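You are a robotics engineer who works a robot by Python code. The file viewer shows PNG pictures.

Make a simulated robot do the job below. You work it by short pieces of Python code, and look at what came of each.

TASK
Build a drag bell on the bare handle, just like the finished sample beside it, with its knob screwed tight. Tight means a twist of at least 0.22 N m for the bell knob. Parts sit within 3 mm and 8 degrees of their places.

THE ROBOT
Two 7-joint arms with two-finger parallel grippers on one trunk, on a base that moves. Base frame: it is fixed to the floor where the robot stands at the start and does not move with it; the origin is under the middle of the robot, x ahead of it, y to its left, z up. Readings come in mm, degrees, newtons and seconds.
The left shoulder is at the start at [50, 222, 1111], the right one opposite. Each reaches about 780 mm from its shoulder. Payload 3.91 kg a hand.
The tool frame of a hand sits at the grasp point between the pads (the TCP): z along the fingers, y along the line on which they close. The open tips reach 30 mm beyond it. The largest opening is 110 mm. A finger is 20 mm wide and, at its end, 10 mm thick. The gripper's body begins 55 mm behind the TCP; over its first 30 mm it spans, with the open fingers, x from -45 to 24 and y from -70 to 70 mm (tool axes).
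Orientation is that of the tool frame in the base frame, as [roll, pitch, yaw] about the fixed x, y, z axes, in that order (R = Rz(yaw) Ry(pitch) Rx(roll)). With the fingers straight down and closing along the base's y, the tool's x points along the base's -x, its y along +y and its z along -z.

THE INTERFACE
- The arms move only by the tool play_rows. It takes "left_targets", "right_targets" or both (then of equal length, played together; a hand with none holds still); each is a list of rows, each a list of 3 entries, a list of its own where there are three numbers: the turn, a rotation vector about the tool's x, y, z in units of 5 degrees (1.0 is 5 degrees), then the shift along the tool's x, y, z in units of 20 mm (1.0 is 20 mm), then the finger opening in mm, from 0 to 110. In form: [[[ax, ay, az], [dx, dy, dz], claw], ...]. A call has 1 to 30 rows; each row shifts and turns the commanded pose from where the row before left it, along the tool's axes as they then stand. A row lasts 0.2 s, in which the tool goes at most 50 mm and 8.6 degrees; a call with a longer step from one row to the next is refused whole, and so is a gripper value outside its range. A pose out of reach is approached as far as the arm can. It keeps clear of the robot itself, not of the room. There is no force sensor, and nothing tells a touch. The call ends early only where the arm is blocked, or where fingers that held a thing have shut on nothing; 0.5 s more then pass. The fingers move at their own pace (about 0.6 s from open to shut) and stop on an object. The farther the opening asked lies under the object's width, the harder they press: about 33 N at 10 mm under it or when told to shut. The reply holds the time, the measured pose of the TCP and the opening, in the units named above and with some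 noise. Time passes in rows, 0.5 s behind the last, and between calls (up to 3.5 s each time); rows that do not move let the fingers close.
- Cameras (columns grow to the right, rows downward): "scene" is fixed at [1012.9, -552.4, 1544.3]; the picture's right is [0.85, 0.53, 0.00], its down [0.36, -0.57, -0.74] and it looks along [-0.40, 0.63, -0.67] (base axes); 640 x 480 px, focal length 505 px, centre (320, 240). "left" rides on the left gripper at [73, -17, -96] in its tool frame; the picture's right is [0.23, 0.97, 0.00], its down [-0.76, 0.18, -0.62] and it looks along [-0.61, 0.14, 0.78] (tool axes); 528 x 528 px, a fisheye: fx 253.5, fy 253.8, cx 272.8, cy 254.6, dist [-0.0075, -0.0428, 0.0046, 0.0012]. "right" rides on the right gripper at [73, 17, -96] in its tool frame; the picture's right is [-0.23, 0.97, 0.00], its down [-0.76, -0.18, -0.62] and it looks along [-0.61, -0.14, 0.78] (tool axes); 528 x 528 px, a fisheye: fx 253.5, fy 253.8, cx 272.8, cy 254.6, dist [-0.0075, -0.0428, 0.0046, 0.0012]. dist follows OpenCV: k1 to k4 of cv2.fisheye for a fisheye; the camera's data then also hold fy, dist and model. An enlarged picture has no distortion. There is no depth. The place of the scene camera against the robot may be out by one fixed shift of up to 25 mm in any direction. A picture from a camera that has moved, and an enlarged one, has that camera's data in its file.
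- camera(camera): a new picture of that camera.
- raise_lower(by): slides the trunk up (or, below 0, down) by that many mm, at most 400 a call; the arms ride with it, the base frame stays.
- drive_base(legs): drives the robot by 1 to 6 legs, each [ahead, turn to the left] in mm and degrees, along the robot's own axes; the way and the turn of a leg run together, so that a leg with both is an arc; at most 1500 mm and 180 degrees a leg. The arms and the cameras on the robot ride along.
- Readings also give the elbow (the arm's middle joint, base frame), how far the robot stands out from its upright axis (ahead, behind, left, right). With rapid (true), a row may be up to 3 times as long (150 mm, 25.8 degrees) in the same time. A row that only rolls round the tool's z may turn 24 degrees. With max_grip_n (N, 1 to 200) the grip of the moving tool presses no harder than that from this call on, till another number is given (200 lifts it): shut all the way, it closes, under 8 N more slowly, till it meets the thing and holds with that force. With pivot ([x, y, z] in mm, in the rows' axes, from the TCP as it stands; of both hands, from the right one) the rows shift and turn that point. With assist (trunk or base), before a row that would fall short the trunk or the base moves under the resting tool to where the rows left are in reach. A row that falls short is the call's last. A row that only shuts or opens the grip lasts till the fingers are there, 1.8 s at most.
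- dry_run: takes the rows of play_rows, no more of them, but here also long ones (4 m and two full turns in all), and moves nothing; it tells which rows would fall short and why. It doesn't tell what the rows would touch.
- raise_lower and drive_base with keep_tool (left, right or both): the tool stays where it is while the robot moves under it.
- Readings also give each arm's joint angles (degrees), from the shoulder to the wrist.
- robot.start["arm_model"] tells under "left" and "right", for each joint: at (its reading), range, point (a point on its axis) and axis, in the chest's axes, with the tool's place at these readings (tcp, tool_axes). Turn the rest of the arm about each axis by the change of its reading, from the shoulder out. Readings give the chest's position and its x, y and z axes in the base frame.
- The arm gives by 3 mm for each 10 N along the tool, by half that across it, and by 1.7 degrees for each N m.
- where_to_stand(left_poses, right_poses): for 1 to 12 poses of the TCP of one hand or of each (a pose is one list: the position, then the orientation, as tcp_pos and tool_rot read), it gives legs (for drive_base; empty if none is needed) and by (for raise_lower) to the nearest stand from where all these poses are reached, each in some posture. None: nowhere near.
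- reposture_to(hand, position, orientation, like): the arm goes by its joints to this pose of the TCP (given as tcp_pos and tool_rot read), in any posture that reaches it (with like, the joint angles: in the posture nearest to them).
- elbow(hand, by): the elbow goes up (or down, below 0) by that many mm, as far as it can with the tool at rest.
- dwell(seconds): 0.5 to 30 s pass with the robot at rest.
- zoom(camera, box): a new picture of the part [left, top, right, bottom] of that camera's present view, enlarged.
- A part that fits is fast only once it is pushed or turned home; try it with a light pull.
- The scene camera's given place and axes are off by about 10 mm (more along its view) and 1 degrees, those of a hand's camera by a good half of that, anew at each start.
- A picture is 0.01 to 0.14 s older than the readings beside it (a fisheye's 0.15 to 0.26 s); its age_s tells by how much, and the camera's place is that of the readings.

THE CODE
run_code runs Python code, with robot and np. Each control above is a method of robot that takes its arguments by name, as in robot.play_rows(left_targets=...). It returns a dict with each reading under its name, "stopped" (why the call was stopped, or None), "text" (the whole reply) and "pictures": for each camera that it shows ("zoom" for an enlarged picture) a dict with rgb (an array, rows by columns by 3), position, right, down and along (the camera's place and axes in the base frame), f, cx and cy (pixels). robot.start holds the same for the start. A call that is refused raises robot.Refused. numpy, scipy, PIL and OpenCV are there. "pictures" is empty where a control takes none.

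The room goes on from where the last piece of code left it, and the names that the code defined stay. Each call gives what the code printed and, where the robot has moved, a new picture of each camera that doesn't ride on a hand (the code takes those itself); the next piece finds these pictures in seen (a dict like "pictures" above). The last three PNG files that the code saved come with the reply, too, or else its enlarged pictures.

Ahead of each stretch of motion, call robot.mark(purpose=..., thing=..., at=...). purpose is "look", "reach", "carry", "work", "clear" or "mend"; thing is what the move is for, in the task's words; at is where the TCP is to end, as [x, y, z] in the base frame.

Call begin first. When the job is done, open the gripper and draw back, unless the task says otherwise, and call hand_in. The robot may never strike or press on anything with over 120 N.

Request:
begin()

```text
The code runs in /workdir/runs/start0.
clock: 0.0
left_tcp_pos: [296.8, 170.5, 1173.4]
left_tool_rot: [-179.9, 0.1, -179.9]
left_width: 110.1
left_joint angles: [120.3, 45.2, -71.3, 113.2, -51.1, 115.2, -99.2]
left_elbow: [240.6, 420.5, 1229.8]
right_tcp_pos: [325.0, -105.1, 1238.9]
right_tool_rot: [180.0, 0.0, 180.0]
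right_width: 110.0
right_joint angles: [132.1, 28.9, -80.3, 91.7, -48.5, 115.2, -104.1]
right_elbow: [247.1, -349.4, 1293.4]
trunk travel left (down, up): [-353.0, 129.0]
robot x, y, heading: [-2.2, -0.5, -0.0]
stands out: [370.0, 293.0, 486.0, 414.0]
chest position: [-0.3, 0.8, 1111.1]
chest axes: [[1.0, 0.0, 0.0], [0.0, 1.0, 0.0], [0.0, 0.0, 1.0]]
at 0 s; pictures: scene
```

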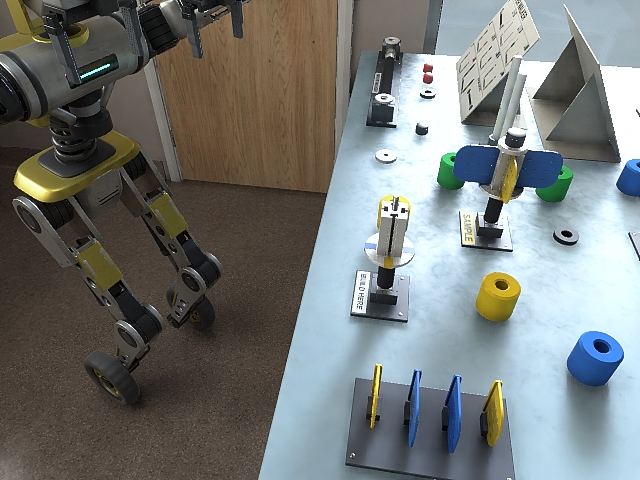

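```python
from PIL import Image
print(robot.start.keys())
print(robot.start['text'])
print({k:v for k,v in robot.start['pictures']['scene'].items() if k!='rgb'})
print(robot.start['arm_model'])
r=robot.zoom(camera='scene',box=[430,110,590,270]);
print(r['text']); print(r['pictures']['zoom']['rgb'].shape)
r=robot.zoom(camera='scene',box=[320,180,470,330])
r=robot.zoom(camera='scene',box=[340,20,500,180])
```

```text
dict_keys(['stopped', 'text', 'clock', 'left_tcp_pos', 'left_tool_rot', 'left_width', 'left_joint angles', 'left_elbow', 'right_tcp_pos', 'right_tool_rot', 'right_width', 'right_joint angles', 'right_elbow', 'trunk travel left (down, up)', 'robot x, y, heading', 'stands out', 'chest position', 'chest axes', 'pictures', 'arm_model'])
clock: 0.0
left_tcp_pos: [296.8, 170.5, 1173.4]
left_tool_rot: [-179.9, 0.1, -179.9]
left_width: 110.1
left_joint angles: [120.3, 45.2, -71.3, 113.2, -51.1, 115.2, -99.2]
left_elbow: [240.6, 420.5, 1229.8]
right_tcp_pos: [325.0, -105.1, 1238.9]
right_tool_rot: [180.0, 0.0, 180.0]
right_width: 110.0
right_joint angles: [132.1, 28.9, -80.3, 91.7, -48.5, 115.2, -104.1]
right_elbow: [247.1, -349.4, 1293.4]
trunk travel left (down, up): [-353.0, 129.0]
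robot x, y, heading: [-2.2, -0.5, -0.0]
stands out: [370.0, 293.0, 486.0, 414.0]
chest position: [-0.3, 0.8, 1111.1]
chest axes: [[1.0, 0.0, 0.0], [0.0, 1.0, 0.0], [0.0, 0.0, 1.0]]
{'position': array([1012.9, -552.4, 1544.3]), 'right': array([0.8454, 0.5342, 0.    ]), 'down': array([ 0.3579, -0.5664, -0.7424]), 'along': array([-0.3966,  0.6276, -0.6699]), 'f': 504.8, 'cx': 320.0, 'cy': 240.0, 'age_s': 0.123}
{'left': {'at': [120.26, 45.18, -71.32, 113.15, -51.05, 115.16, -99.19], 'range': [[-66.0, 170.0], [-23.0, 147.0], [-147.0, 147.0], [2.0, 144.0], [-164.0, 164.0], [-115.0, 115.0], [-172.0, 172.0]], 'point': [[50.0, 157.8, 0.0], [50.0, 222.2, 0.0], [104.4, 285.6, 31.7], [239.6, 420.0, 118.0], [267.5, 345.5, 168.6], [296.1, 170.6, 252.1], [296.1, 170.6, 197.1]], 'axis': [[0.0, -1.0, 0.0], [-0.5039, 0.0, 0.8638], [-0.6089, -0.7093, -0.3552], [0.6735, -0.2257, -0.7038], [-0.1459, 0.8929, -0.426], [0.9869, 0.1611, -0.0003], [0.0002, 0.0009, 1.0]], 'slides': [False, False, False, False, False, False, False], 'tcp': [296.1, 170.4, 62.1], 'tool_axes': [[-1.0, -0.0013, 0.0002], [-0.0013, 1.0, -0.0009], [-0.0002, -0.0009, -1.0]]}, 'right': {'at': [132.07, 28.88, -80.33, 91.71, -48.45, 115.16, -104.07], 'range': [[-66.0, 170.0], [-23.0, 147.0], [-147.0, 147.0], [2.0, 144.0], [-164.0, 164.0], [-115.0, 115.0], [-172.0, 172.0]], 'point': [[50.0, -157.8, 0.0], [50.0, -222.2, 0.0], [108.0, -265.4, 52.4], [248.3, -348.7, 183.5], [281.8, -277.0, 234.7], [325.1, -105.2, 318.2], [325.1, -105.2, 263.2]], 'axis': [[0.0, -1.0, 0.0], [0.6701, 0.0, -0.7423], [0.65, -0.483, 0.5867], [-0.7208, -0.1471, 0.6774], [0.2213, 0.8772, 0.426], [-0.9697, 0.2444, 0.0004], [-0.0001, 0.001, -1.0]], 'slides': [False, False, False, False, False, False, False], 'tcp': [325.1, -105.0, 128.2], 'tool_axes': [[-1.0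, 0.0013, 0.0001], [0.0013, 1.0, 0.001], [-0.0001, 0.001, -1.0]]}}
3.00 times; it has an f, cx and cy of its own
(480, 640, 3)
at 0 s; pictures: 002_zoom.png, 003_zoom.png, 004_zoom.png
```

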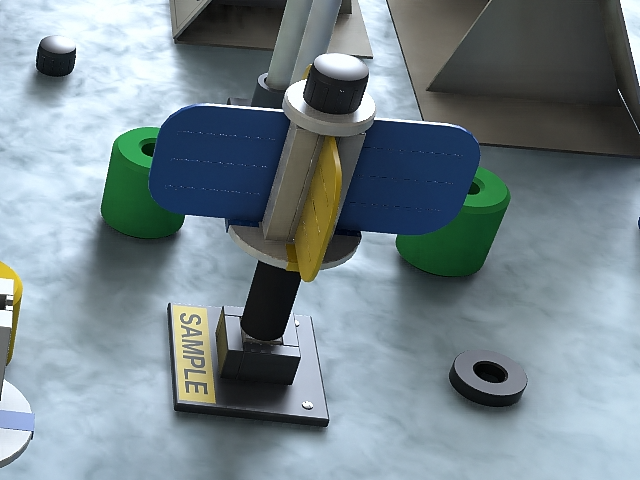

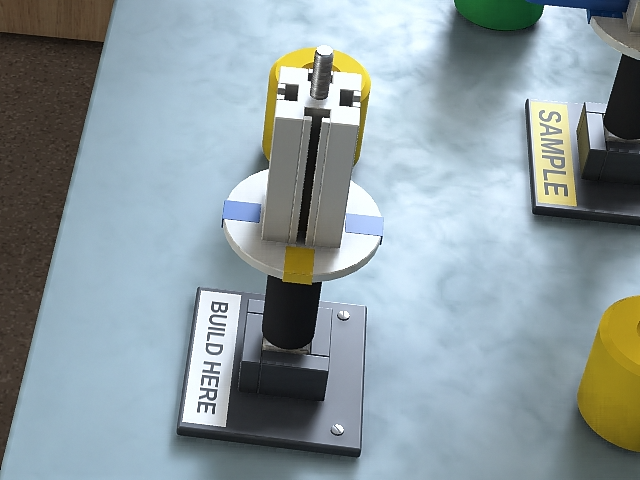

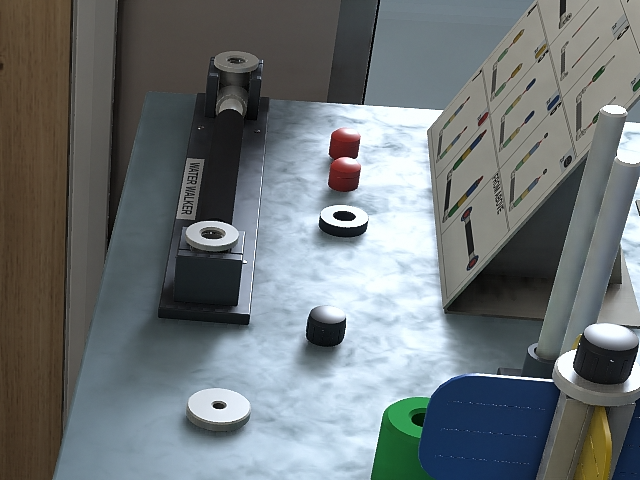

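```python
def sv(p,name): Image.fromarray(np.asarray(p['rgb']).astype(np.uint8)).save(name)
P={}
def Z(cam,box,name):
    p=robot.zoom(camera=cam,box=box)['pictures']['zoom']; P[name]=p; sv(p,name+'.png'); return p
def C(cam,name):
    p=robot.camera(camera=cam)['pictures'][cam]; P[name]=p; sv(p,name+'.png'); return p
Z('scene',[340,340,525,480],'rack')
C('left','l0');C('right','r0')
print({k:v for k,v in P['l0'].items() if k!='rgb'})
print({k:v for k,v in P['rack'].items() if k!='rgb'})
```

```text
{'position': array([ 221.2,  153.4, 1268.7]), 'right': array([-2.283e-01,  9.735e-01,  6.000e-04]), 'down': array([0.7617, 0.1782, 0.623 ]), 'along': array([ 0.6064,  0.1428, -0.7823]), 'f': 253.5, 'cx': 272.8, 'cy': 254.6, 'fy': 253.8, 'dist': array([-0.0075, -0.0428,  0.0046,  0.0012]), 'model': 'fisheye', 'age_s': 0.189}
{'position': array([1012.9, -552.4, 1544.3]), 'right': array([0.8454, 0.5342, 0.    ]), 'down': array([ 0.3579, -0.5664, -0.7424]), 'along': array([-0.3966,  0.6276, -0.6699]), 'f': 1730.9, 'cx': -65.7, 'cy': -342.9, 'age_s': 0.123}
at 0 s; pictures: rack.png, l0.png, r0.png
```

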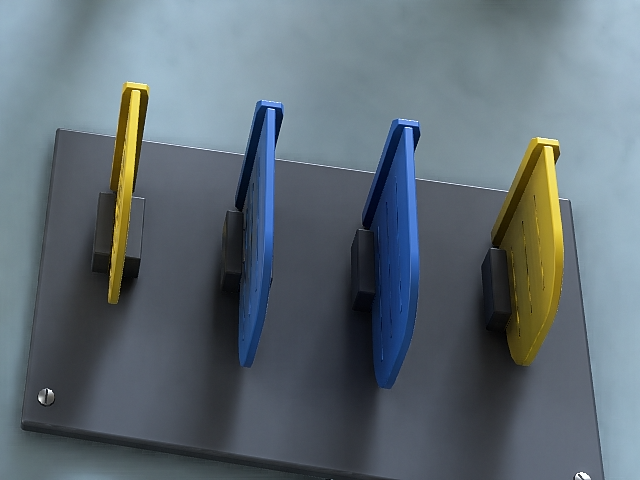

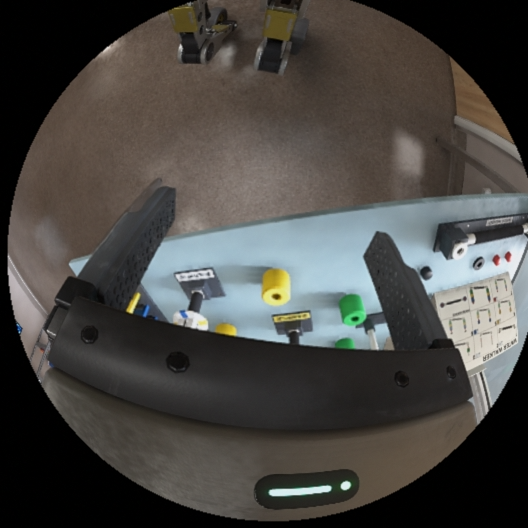

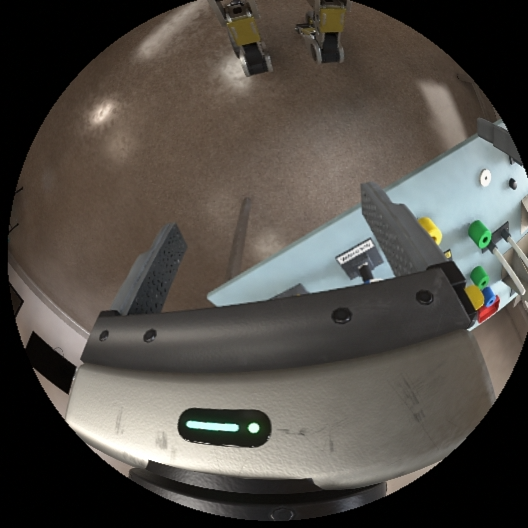

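```python
Z('scene',[355,185,435,265],'h1')
Z('scene',[470,120,560,210],'s1')
Z('scene',[440,0,640,170],'cards')
```

```text
at 0 s; pictures: h1.png, s1.png, cards.png
```

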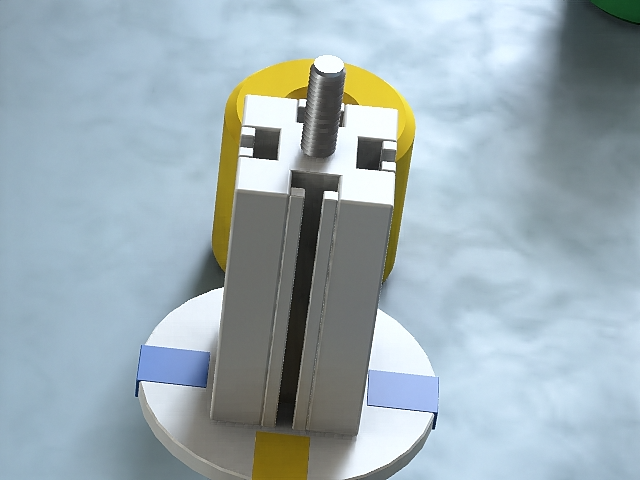

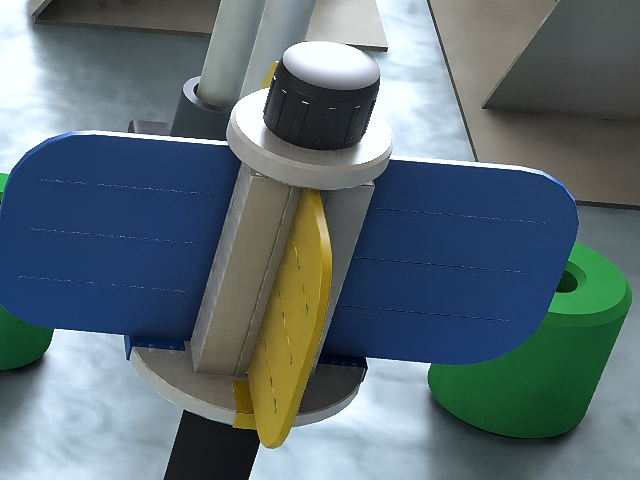

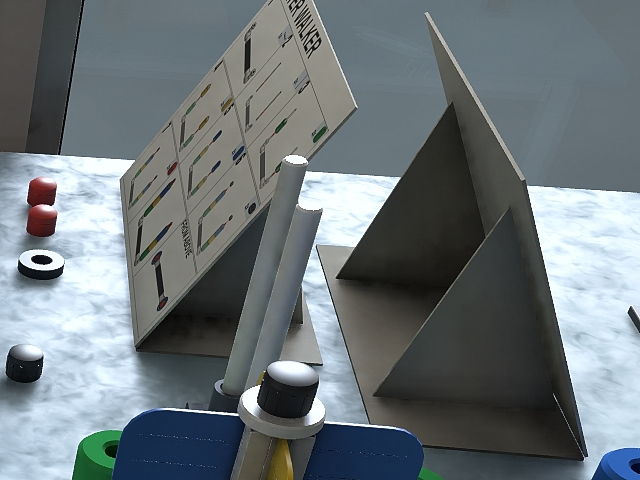

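```python
Z('left',[150,230,330,370],'lz1')
Z('left',[410,210,528,380],'lz2')
Z('right',[320,150,528,320],'rz1')
for n in ['lz1','lz2','rz1']:
    print({k:v for k,v in P[n].items() if k!='rgb'})
```

```text
{'position': array([ 221.2,  153.4, 1268.7]), 'right': array([-2.283e-01,  9.735e-01,  6.000e-04]), 'down': array([0.7617, 0.1782, 0.623 ]), 'along': array([ 0.6064,  0.1428, -0.7823]), 'f': 636.6, 'cx': 369.4, 'cy': 124.2, 'age_s': 0.189}
{'position': array([ 221.2,  153.4, 1268.7]), 'right': array([-2.283e-01,  9.735e-01,  6.000e-04]), 'down': array([0.7617, 0.1782, 0.623 ]), 'along': array([ 0.6064,  0.1428, -0.7823]), 'f': 213.7, 'cx': 69.5, 'cy': 69.5, 'age_s': 0.189}
{'position': array([ 251.7,  -87.7, 1334.9]), 'right': array([0.2282, 0.9737, 0.0016]), 'down': array([ 0.7614, -0.1794,  0.6229]), 'along': array([ 0.6068, -0.141 , -0.7823]), 'f': 199.8, 'cx': 99.3, 'cy': 428.4, 'age_s': 0.161}
at 0 s; pictures: lz1.png, lz2.png, rz1.png
```

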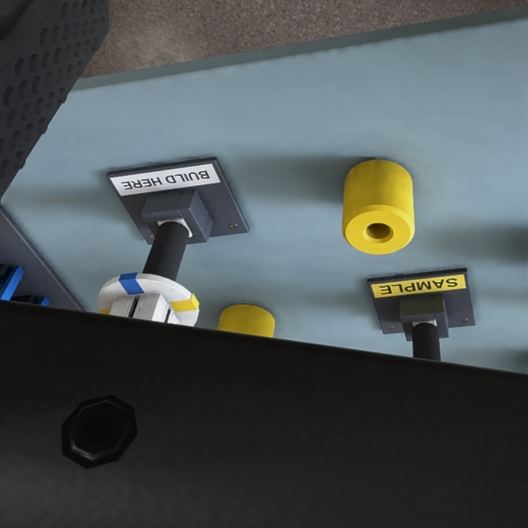

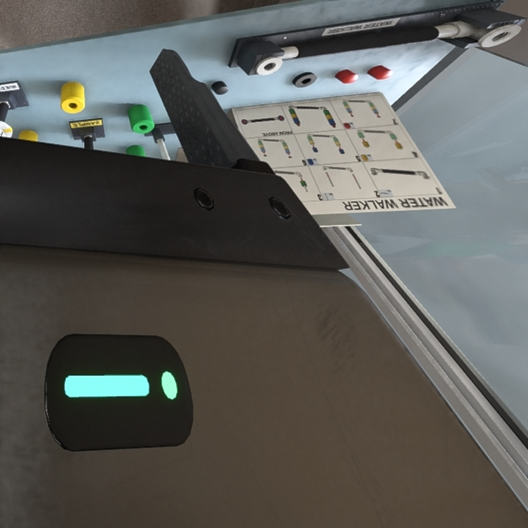

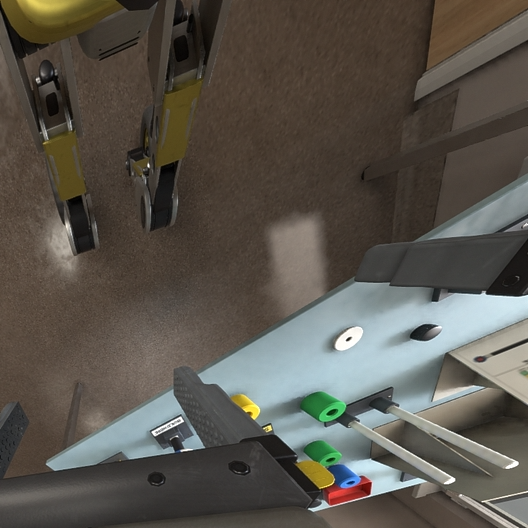

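```python
import cv2
from scipy.spatial.transform import Rotation as Rot
from scipy.optimize import least_squares
np.set_printoptions(precision=2,suppress=True,linewidth=160)
def camR(p):
    M=np.stack([p['right'],p['down'],p['along']],1).astype(float)
    U,S,Vt=np.linalg.svd(M); return U@Vt
def raycam(p,u,v):
    if p.get('model')=='fisheye':
        x=(u-p['cx'])/p['f']; y=(v-p['cy'])/p['fy']; td=np.hypot(x,y); k=p['dist']; t=td
        for i in range(30):
            t-= (t*(1+k[0]*t**2+k[1]*t**4+k[2]*t**6+k[3]*t**8)-td)/(1+3*k[0]*t**2+5*k[1]*t**4+7*k[2]*t**6+9*k[3]*t**8)
        d=np.array([np.sin(t)*x/max(td,1e-9),np.sin(t)*y/max(td,1e-9),np.cos(t)])
    else:
        d=np.array([(u-p['cx'])/p['f'],(v-p['cy'])/p['f'],1.])
    return d/np.linalg.norm(d)
def ray(p,u,v):
    return np.array(p['position'],float),camR(p)@raycam(p,u,v)
def projcam(p,c):
    c=np.atleast_2d(c)
    if p.get('model')=='fisheye':
        r=np.hypot(c[:,0],c[:,1]); t=np.arctan2(r,c[:,2]); k=p['dist']
        td=t*(1+k[0]*t**2+k[1]*t**4+k[2]*t**6+k[3]*t**8)
        o=np.stack([p['cx']+p['f']*td*c[:,0]/np.maximum(r,1e-9),p['cy']+p['fy']*td*c[:,1]/np.maximum(r,1e-9)],1)
    else:
        o=np.stack([p['cx']+p['f']*c[:,0]/c[:,2],p['cy']+p['f']*c[:,1]/c[:,2]],1)
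    return o
def proj(p,X):
    X=np.asarray(X,float); o=projcam(p,(np.atleast_2d(X)-p['position'])@camR(p))
    return o[0] if X.ndim==1 else o
def onz(p,u,v,z):
    o,d=ray(p,u,v); return o+d*(z-o[2])/d[2]
def tri(obs):
    A=np.zeros((3,3));b=np.zeros(3);rs=[ray(*o) for o in obs]
    for o,d in rs:
        M=np.eye(3)-np.outer(d,d);A+=M;b+=M@o
    X=np.linalg.solve(A,b)
    return X,np.array([np.linalg.norm(np.cross(X-o,d)) for o,d in rs])
Z('scene',[330,250,437,330],'bp')
Z('left',[165,255,235,325],'lbp')
Z('right',[325,225,395,295],'rbp')
```

```text
at 0 s; pictures: bp.png, lbp.png, rbp.png
```

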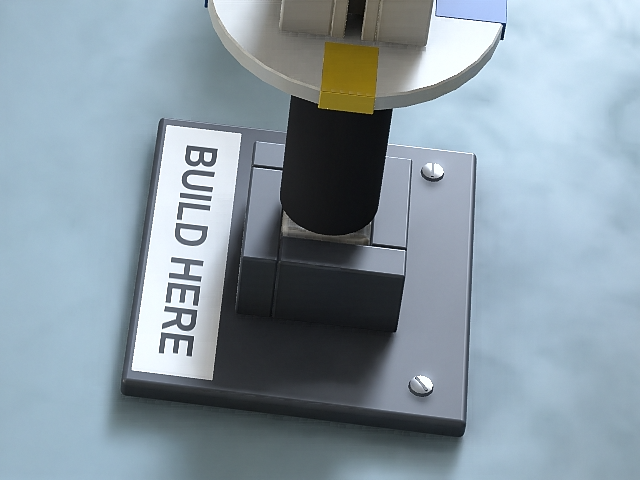

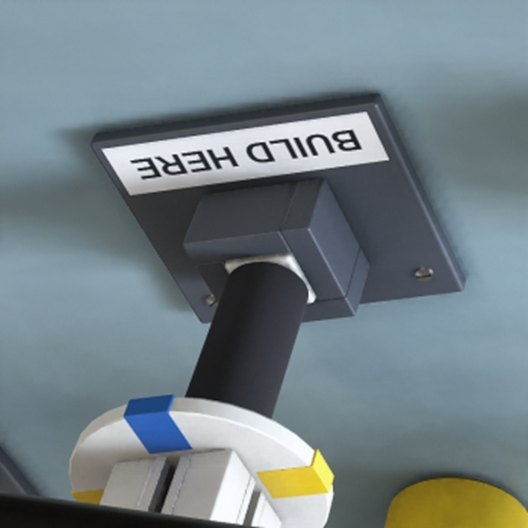

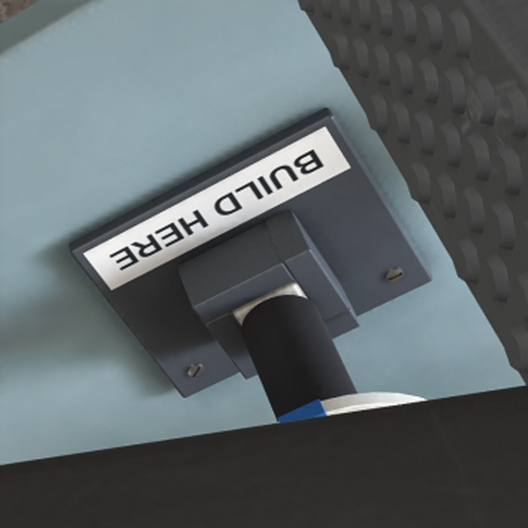

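```python
c={'Br':[(166,125),(367,111),(325,126)],'Bf':[(241,133),(389,160),(351,167)],'Ef':[(213,379),(130,195),(111,290)],'Er':[(132,371),(102,148),(83,252)],'sB':[(432,171),(423,273),(394,274)],'sE':[(421,384),(210,300),(194,370)]}
for k,v in c.items():
    o=[(P[n],)+uv for n,uv in zip(['bp','lbp','rbp'],v)]
    print(k,tri(o),tri(o[1:]),tri(o[:2])[0],tri(o[::2])[0])
```

```text
Br (array([684.59,  97.78, 792.82]), array([11.87,  6.86,  8.79])) (array([700.38,  95.29, 769.39]), array([2.16, 2.16])) [682.73 103.38 792.98] [686.99  95.71 798.72]
Bf (array([708.56, 108.37, 792.92]), array([11.59,  6.53,  8.54])) (array([724.72, 106.38, 770.22]), array([1.87, 1.87])) [706.89 113.75 793.18] [710.67 106.37 798.57]
Ef (array([752.  ,   7.58, 793.6 ]), array([11.15,  6.84,  8.44])) (array([769.9 ,   1.83, 771.21]), array([2.42, 2.42])) [750.33  13.23 792.8 ] [754.09   5.87 799.58]
Er (array([728.1 ,  -2.85, 793.03]), array([11.25,  6.78,  8.31])) (array([744.01,  -9.  , 771.71]), array([2.41, 2.41])) [726.46   2.69 792.33] [730.38  -4.27 798.71]
sB (array([772.35, 127.85, 792.66]), array([11.03,  6.69,  8.14])) (array([791.21, 126.95, 769.87]), array([2.1, 2.1])) [770.71 133.1  792.51] [774.05 125.51 798.65]
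sE (array([809.19,  40.8 , 793.87]), array([10.98,  6.92,  7.82])) (array([827.47,  36.52, 773.02]), array([2.48, 2.48])) [807.76  46.02 793.12] [810.93  39.17 799.77]
at 0 s; pictures: none, as the robot has not moved
```

```python
S=robot.start['pictures']['scene']; P['S0']=S
zt=778
for n,uv in dict(edge1=(361,52),edge2=(258,478),edge3=(640,68),cap=(386,158),knob=(422,132),rackA=(355,380),rackB=(346,464),rackC=(505,391),samp1=(461,247),samp2=(512,250),samp3=(461,211),yel=(496,308),blue=(590,372),green=(451,180),ring=(565,238),ww=(367,126),ww2=(395,127)).items():
    print(n,onz(S,*uv,zt))
L=P['l0'];R0=P['r0']
print(tri([(S,386,155),(R0,486,178)]),tri([(S,422,128),(R0,513,184),(L,426,273)]),tri([(R0,513,184),(L,426,273)]))
for uv in [(170,240),(300,216),(450,198),(71,263)]: print(onz(L,*uv,zt))
for uv in [(208,296),(300,243),(440,160)]: print(onz(R0,*uv,zt))
Z('scene',[360,115,440,175],'capknob')
Z('scene',[355,355,455,455],'rk1')
Z('scene',[425,360,525,460],'rk2')
```

```text
edge1 [ 114.66 1165.2   778.  ]
edge2 [ 763.7  -330.79  778.  ]
edge3 [1044.81 1577.83  778.  ]
cap [532.78 548.8  778.  ]
knob [559.61 732.03 778.  ]
rackA [ 804.04 -108.32  778.  ]
rackB [ 863.96 -242.78  778.  ]
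rackC [1030.32    9.38  778.  ]
samp1 [837.73 313.83 778.  ]
samp2 [936.83 364.88 778.  ]
samp3 [791.77 436.28 778.  ]
yel [959.51 181.65 778.  ]
blue [1145.17  126.22  778.  ]
green [723.43 545.64 778.  ]
ring [1027.01  469.05  778.  ]
ww [404.64 676.08 778.  ]
ww2 [478.83 715.85 778.  ]
(array([539.5 , 519.16, 794.03]), array([11.56, 11.56])) (array([562.95, 707.33, 790.1 ]), array([13.12, 11.21,  5.58])) (array([591.26, 761.86, 739.3 ]), array([0.39, 0.39]))
[614.8  -18.69 778.  ]
[480.71 276.92 778.  ]
[319.36 640.65 778.  ]
[ 794.05 -419.01  778.  ]
[ 806.22 -439.63  778.  ]
[ 661.39 -106.77  778.  ]
[476.41 309.64 778.  ]
at 0 s; pictures: capknob.png, rk1.png, rk2.png
```

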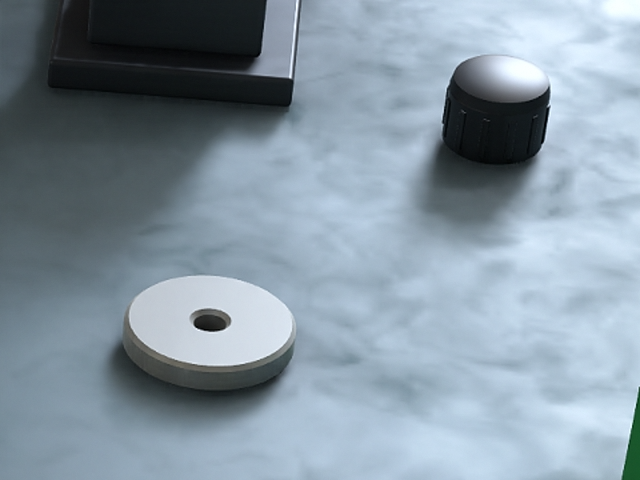

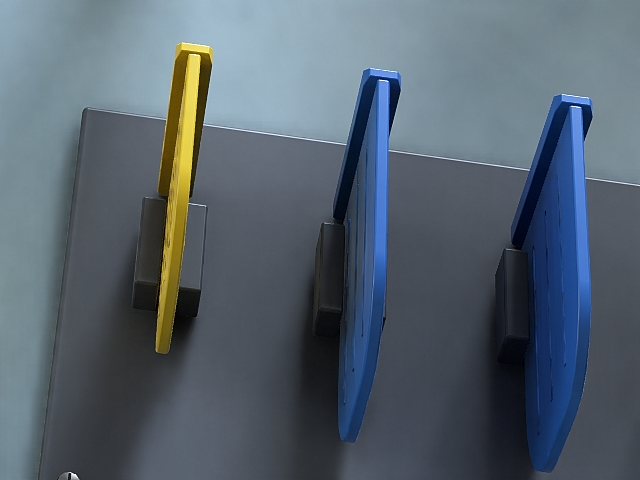

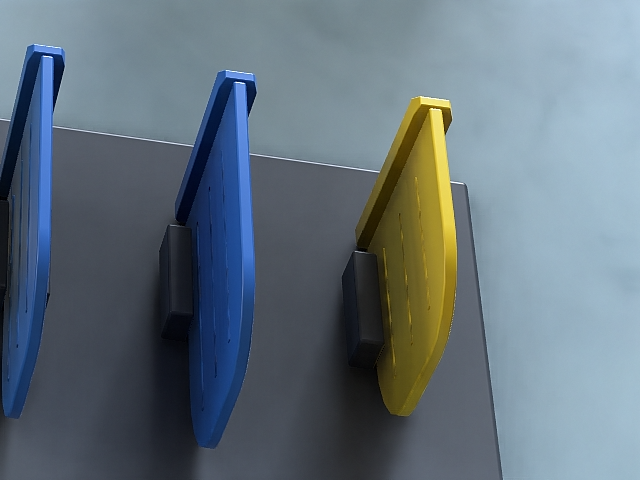

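```python
TH=np.radians(23.4)
def B2W(u,v,z): return np.array([u*np.cos(TH)-v*np.sin(TH),u*np.sin(TH)+v*np.cos(TH),z])
def W2B(X): return np.array([X[0]*np.cos(TH)+X[1]*np.sin(TH),-X[0]*np.sin(TH)+X[1]*np.cos(TH),X[2]])
def pose(u,v,z,yaw): return [float(a) for a in B2W(u,v,z)]+[180,0,float((yaw+23.4+180)%360-180)]
rp=[pose(730,-480,860,90),pose(915,-480,860,90),pose(915,-480,1000,90),pose(725,-285,1100,90),pose(770,-237,1100,180),pose(680,-237,1100,0),pose(725,-190,1100,-90),pose(725,-190,1000,-90)]
lp=[pose(707,292,805,0),pose(804,450,810,0),pose(725,-237,1100,-90),pose(725,-237,1030,-90)]
print(robot.where_to_stand(left_poses=lp,right_poses=rp)['text'])
print(robot.where_to_stand(right_poses=rp)['text'])
from PIL import ImageDraw
p=Z('scene',[0,0,320,420],'robot')
im=Image.open('robot.png').convert('RGB');d=ImageDraw.Draw(im)
for z in range(0,1201,100):
    for x,col in [(0,'red'),(100,'yellow'),(200,'lime')]:
        q=proj(p,[x,0,z]); d.ellipse([q[0]-2,q[1]-2,q[0]+2,q[1]+2],fill=col)
    d.text(tuple(q+4),str(z),fill='white')
im.save('robot.png')
Z('right',[180,0,400,130],'legs')
```

```text
legs: None
by: None
legs: [[450.0, 0.0], [0.0, 30.0]]
by: 0.0
at 0 s; pictures: scene, robot.png, legs.png
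```

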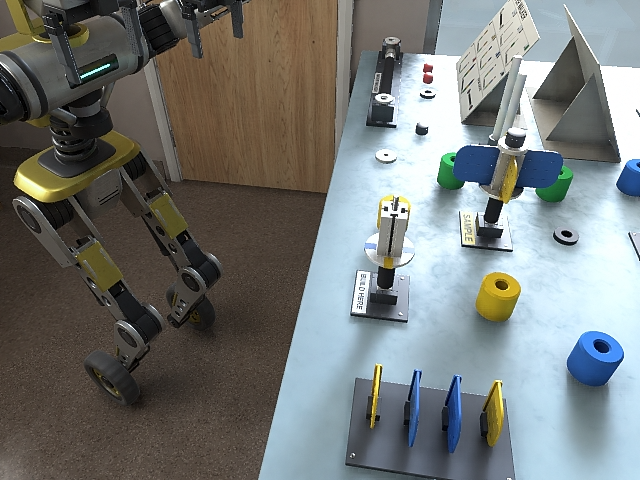

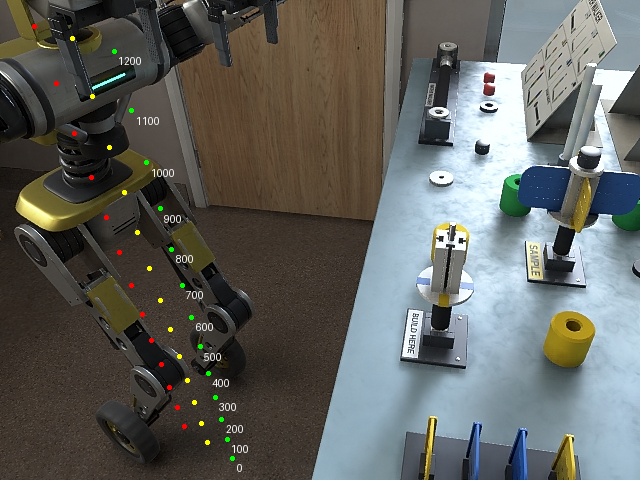

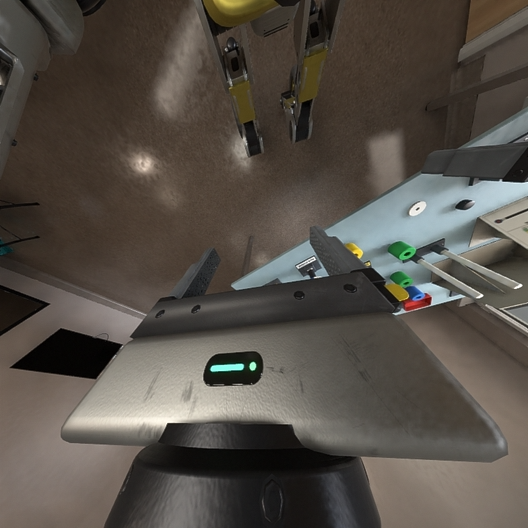

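```python
zp=785
bp=P['bp'];h1=P['h1']
pl=[W2B(onz(bp,*uv,zp)) for uv in [(160,118),(477,152),(466,422),(121,380)]]
print(np.array(pl))
print([W2B(onz(bp,*uv,zp)) for uv in [(237,314),(397,331)]])
vc=np.mean([q[1] for q in pl])
for name,pts in [('top',[(237,190),(394,205),(398,109),(246,95)]),('stud',[(328,64)]),('flange',[(141,346),(139,379),(438,377),(437,412)])]:
    for z in np.arange(850,1100,0.5):
        q=np.array([W2B(onz(h1,*uv,z)) for uv in pts])
        if q[:,1].mean()<vc: print(name,z,q,q.mean(0));break
print(tri([(S,218,268),(R0,328,58)]),tri([(S,160,322),(R0,258,70)]))
```

```text
[[ 671.12 -158.    785.  ]
 [ 781.9  -157.48  785.  ]
 [ 781.31 -278.35  785.  ]
 [ 670.67 -278.22  785.  ]]
[array([ 705.4 , -244.43,  785.  ]), array([ 757.91, -243.64,  785.  ])]
top 1001.5 [[ 710.38 -240.77 1001.5 ]
 [ 754.29 -240.6  1001.5 ]
 [ 754.23 -196.38 1001.5 ]
 [ 710.11 -196.54 1001.5 ]] [ 732.25 -218.57 1001.5 ]
stud 1031.5 [[ 731.89 -218.19 1031.5 ]] [ 731.89 -218.19 1031.5 ]
flange 911.5 [[ 686.   -210.76  911.5 ]
 [ 686.73 -225.83  911.5 ]
 [ 777.2  -210.77  911.5 ]
 [ 777.17 -226.51  911.5 ]] [ 731.77 -218.47  911.5 ]
(array([200.29, 130.66, 506.81]), array([31.65, 31.65])) (array([203.63, -95.16, 512.06]), array([27.21, 27.21]))
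at 0 s; pictures: none, as the robot has not moved
```

```python
AM=robot.start['arm_model']
def rodr(a,t):
    K=np.array([[0,-a[2],a[1]],[a[2],0,-a[0]],[-a[1],a[0],0]]);return np.eye(3)+np.sin(t)*K+(1-np.cos(t))*K@K
_AM={h:dict(at=np.array(AM[h]['at']),pt=np.array(AM[h]['point']),ax=np.array([np.array(a)/np.linalg.norm(a) for a in AM[h]['axis']]),tcp=np.array(AM[h]['tcp']),R=np.array(AM[h]['tool_axes']).T,rg=np.array(AM[h]['range'])) for h in AM}
def fk(h,q):
    m=_AM[h];R=np.eye(3);t=np.zeros(3);pts=[]
    for i in range(7):
        pts.append(R@m['pt'][i]+t)
        Ri=rodr(m['ax'][i],np.radians(q[i]-m['at'][i]));t=t+R@(m['pt'][i]-Ri@m['pt'][i]);R=R@Ri
    return R@m['tcp']+t,R@m['R'],np.array(pts)
def Rdown(yaw): return Rot.from_euler('xyz',[180,0,yaw],degrees=True).as_matrix()
def ik(h,p,R,q0=None,w=0.02):
    m=_AM[h];lo,hi=m['rg'].T;mid=(lo+hi)/2;half=(hi-lo)/2
    q0=np.clip(m['at'] if q0 is None else q0,lo+1,hi-1)
    def f(q):
        pp,RR,_=fk(h,q);return np.r_[pp-p,Rot.from_matrix(RR@R.T).as_rotvec()*300,w*30*((q-mid)/half)**6]
    s=least_squares(f,q0,bounds=(lo,hi),max_nfev=40);return s.x,np.linalg.norm(s.fun[:6])
def test(ub,vb,hd,zc,lst):
    Rb=Rot.from_euler('z',hd,degrees=True).as_matrix()
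    for h,u,v,z,yaw in lst:
        p=Rb.T@(np.array([u-ub,v-vb,z-zc]))
        q0=np.array([60,30,-50,80,-50,80,0.]); q0[6]=np.clip((40-(yaw-hd)) if h=='right' else (40+(yaw-hd)),-160,160)
        q,e=ik(h,p,Rdown(yaw-hd),q0)
        print(h,u,v,z,yaw,np.round(q),round(e,1),'elbow z',round(fk(h,q)[2][3][2]+zc))
lst=[('right',730,-470,880,90),('right',915,-470,880,90),('right',731,-270,1100,90),('right',731,-170,1100,-90),('right',680,-220,1100,0),('right',780,-220,1100,180),('right',780,-220,990,180),('left',707,280,810,0),('left',804,430,815,0),('left',731,-220,1080,-90),('left',731,-220,1030,-90)]
import time;t0=time.time()
test(400,-90,0,1170,lst);print(time.time()-t0)
```

```text
right 730 -470 880 90 [  59.   85.  -79.  118. -101.   74.  -56.] 0.0 elbow z 1151
right 915 -470 880 90 [ 80.  53. -93.  71. -92.  77. -72.] 0.0 elbow z 1134
right 731 -270 1100 90 [ 128.   51. -107.  124.  -64.   89.  -21.] 0.0 elbow z 1288
right 731 -170 1100 -90 [ 134.   29. -112.  118.  -55.   76.  167.] 0.0 elbow z 1350
right 680 -220 1100 0 [123.  44. -96. 132. -61.  87.  86.] 0.0 elbow z 1293
right 780 -220 1100 180 [ 123.   38. -105.  111.  -64.   87. -111.] 0.0 elbow z 1299
right 780 -220 990 180 [ 102.   40. -101.  116.  -84.   83. -105.] 0.0 elbow z 1214
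left 707 280 810 0 [  52.   83.  -85.  117. -111.   63.   39.] 0.0 elbow z 1135
left 804 430 815 0 [ 66.  74. -91.  74. -90.  65.   1.] 0.0 elbow z 1128
left 731 -220 1080 -90 [116.  -9. -96.  84. -64.  83.   0.] 0.0 elbow z 1294
left 731 -220 1030 -90 [107.  -9. -96.  87. -73.  83.   4.] 0.0 elbow z 1251
0.62831711769104
at 0 s; pictures: none, as the robot has not moved
```

```python
lst=[('right',725,-490,880,90),('right',910,-490,880,90),('right',725,-285,1100,90),('right',725,-185,1100,-90),('right',725,-185,990,-90),('right',675,-235,1100,0),('right',775,-235,1100,180),('right',775,-235,990,180),('left',707,270,810,0),('left',804,430,815,0),('left',725,-235,1080,-90),('left',725,-235,1030,-90)]
test(390,-120,0,1111,lst)
print(robot.where_to_stand(left_poses=[pose(707,270,805,0),pose(804,430,810,0),pose(725,-237,1080,-90),pose(725,-237,1030,-90)])['text'])
```

```text
right 725 -490 880 90 [ 78.  86. -86. 121. -95.  84. -55.] 0.0 elbow z 1104
right 910 -490 880 90 [ 90.  53. -98.  73. -88.  82. -70.] 0.0 elbow z 1108
right 725 -285 1100 90 [ 135.   46. -105.  117.  -55.   93.  -22.] 0.0 elbow z 1262
right 725 -185 1100 -90 [ 139.   26. -109.  109.  -47.   83.  163.] 0.0 elbow z 1314
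right 725 -185 990 -90 [ 136.   20. -124.  119.  -55.   61.  166.] 0.0 elbow z 1309
right 675 -235 1100 0 [131.  40. -95. 123. -51.  92.  82.] 0.0 elbow z 1270
right 775 -235 1100 180 [ 129.   34. -104.  103.  -57.   92. -114.] 0.0 elbow z 1271
right 775 -235 990 180 [ 113.   36. -104.  113.  -73.   84. -107.] 0.0 elbow z 1206
left 707 270 810 0 [  49.   88.  -72.  118. -102.   71.   32.] 0.0 elbow z 1096
left 804 430 815 0 [ 70.  75. -85.  71. -90.  75.  -5.] 0.0 elbow z 1081
left 725 -235 1080 -90 [124.  -6. -96.  82. -55.  87.  -5.] 0.0 elbow z 1275
left 725 -235 1030 -90 [118.  -6. -97.  86. -61.  83.  -1.] 0.0 elbow z 1246
legs: [[0.0, 11.3], [382.4, 0.0], [0.0, -11.3]]
by: 0.0
at 0 s; pictures: scene
```

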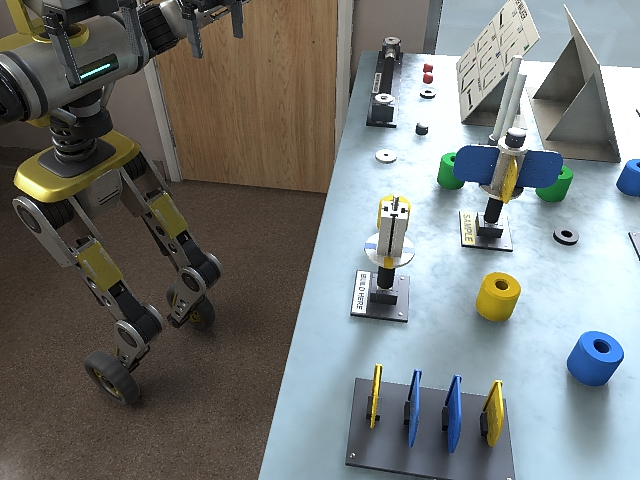

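```python
robot.mark(purpose='reach',thing='fins in the rack beside the bare handle',at=[float(a) for a in B2W(710,-220,1239)])
r=robot.drive_base(legs=[[172,0],[236,23.4]])
print(r['text'])
ST=r
C('left','l1');C('right','r1')
```

```text
clock: 3.1
left_tcp_pos: [605.6, 319.8, 1174.2]
left_tool_rot: [-179.9, -0.1, -156.7]
left_width: 110.1
left_joint angles: [120.2, 45.1, -71.3, 113.0, -51.1, 115.2, -99.2]
left_elbow: [453.5, 526.5, 1231.1]
right_tcp_pos: [741.8, 78.6, 1239.8]
right_tool_rot: [179.8, -0.1, -156.6]
right_width: 110.0
right_joint angles: [132.1, 28.8, -80.3, 91.7, -48.5, 115.2, -104.0]
right_elbow: [768.0, -175.9, 1293.9]
trunk travel left (down, up): [-353.0, 129.0]
robot x, y, heading: [399.1, 46.3, 23.0]
stands out: [370.0, 293.0, 486.0, 413.0]
chest position: [401.2, 46.4, 1110.8]
chest axes: [[0.9182, 0.3962, -0.0002], [-0.3962, 0.9182, -0.0001], [0.0001, 0.0001, 1.0]]
at 3 s; pictures: scene, l1.png, r1.png
```

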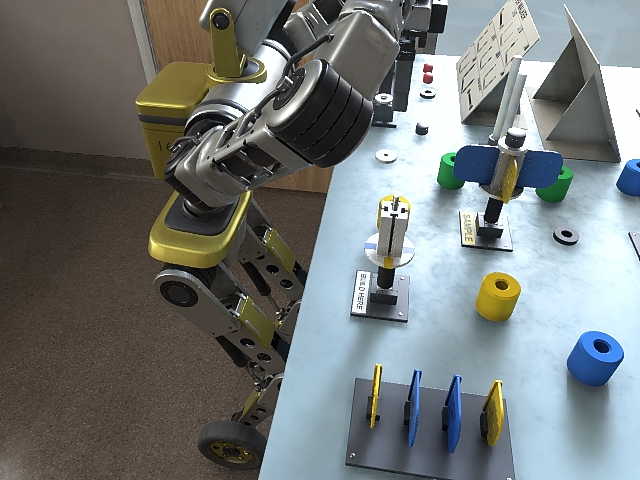

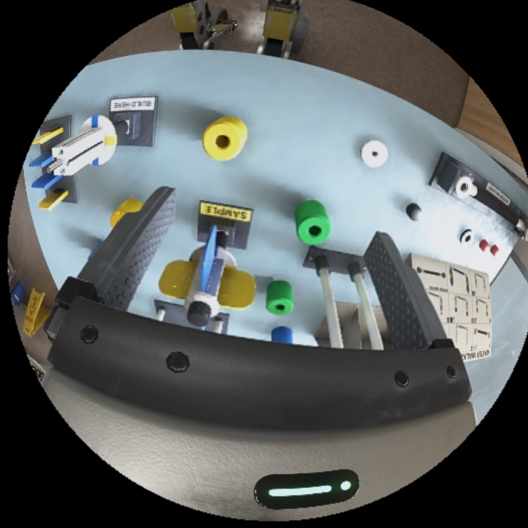

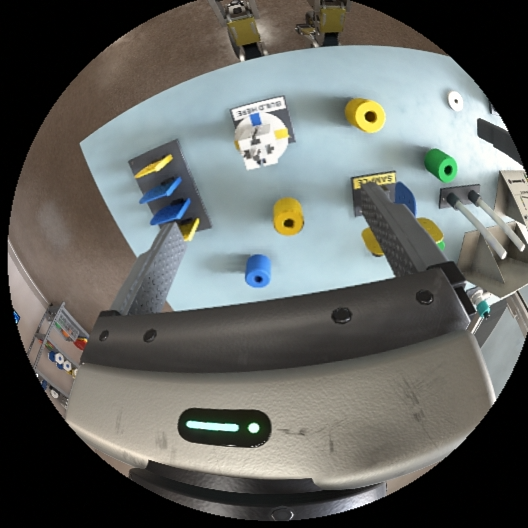

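```python
Z('right',[220,88,306,174],'r1hub')
Z('right',[120,132,230,242],'r1rack')
Z('left',[150,195,280,325],'l1samp')
```

```text
at 3 s; pictures: r1hub.png, r1rack.png, l1samp.png
```

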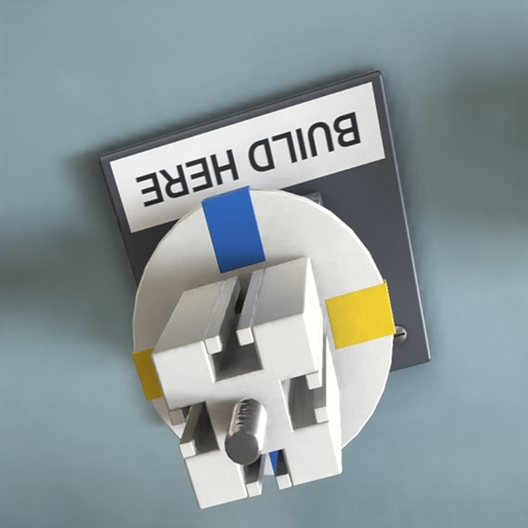

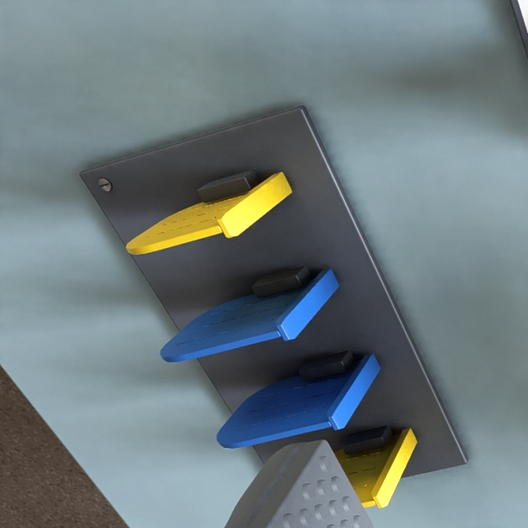

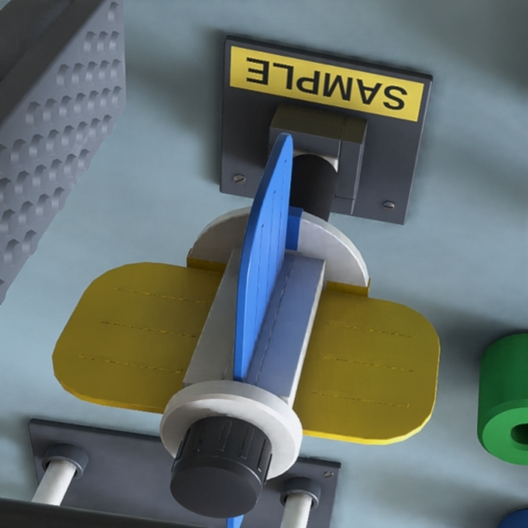

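```python
Z('left',[40,85,165,190],'l1hub')
Z('left',[345,130,445,230],'l1cap')
Z('scene',[360,0,467,125],'sfing')
```

```text
at 3 s; pictures: l1hub.png, l1cap.png, sfing.png
```

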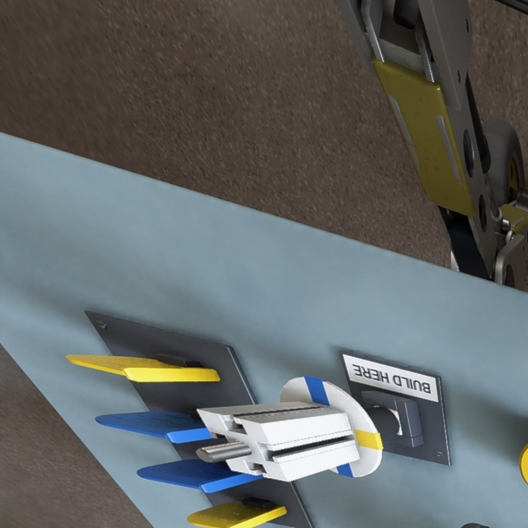

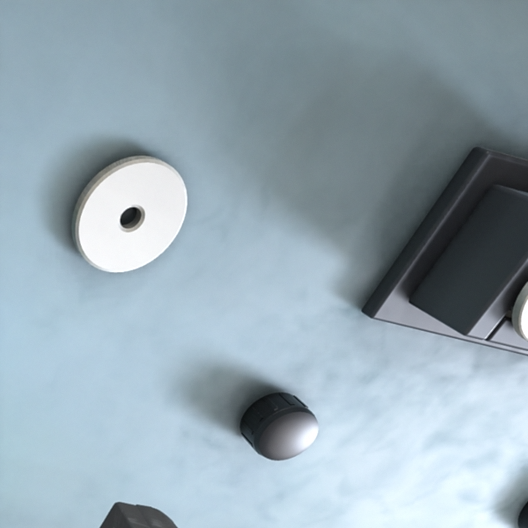

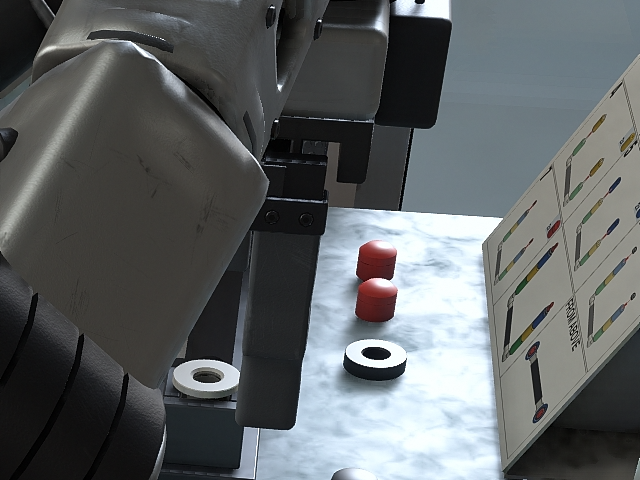

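```python
Z('scene',[435,190,542,270],'ssamp')
Z('right',[335,80,475,220],'r1cap')
Z('scene',[380,140,520,245],'srods')
```

```text
at 3 s; pictures: ssamp.png, r1cap.png, srods.png
```

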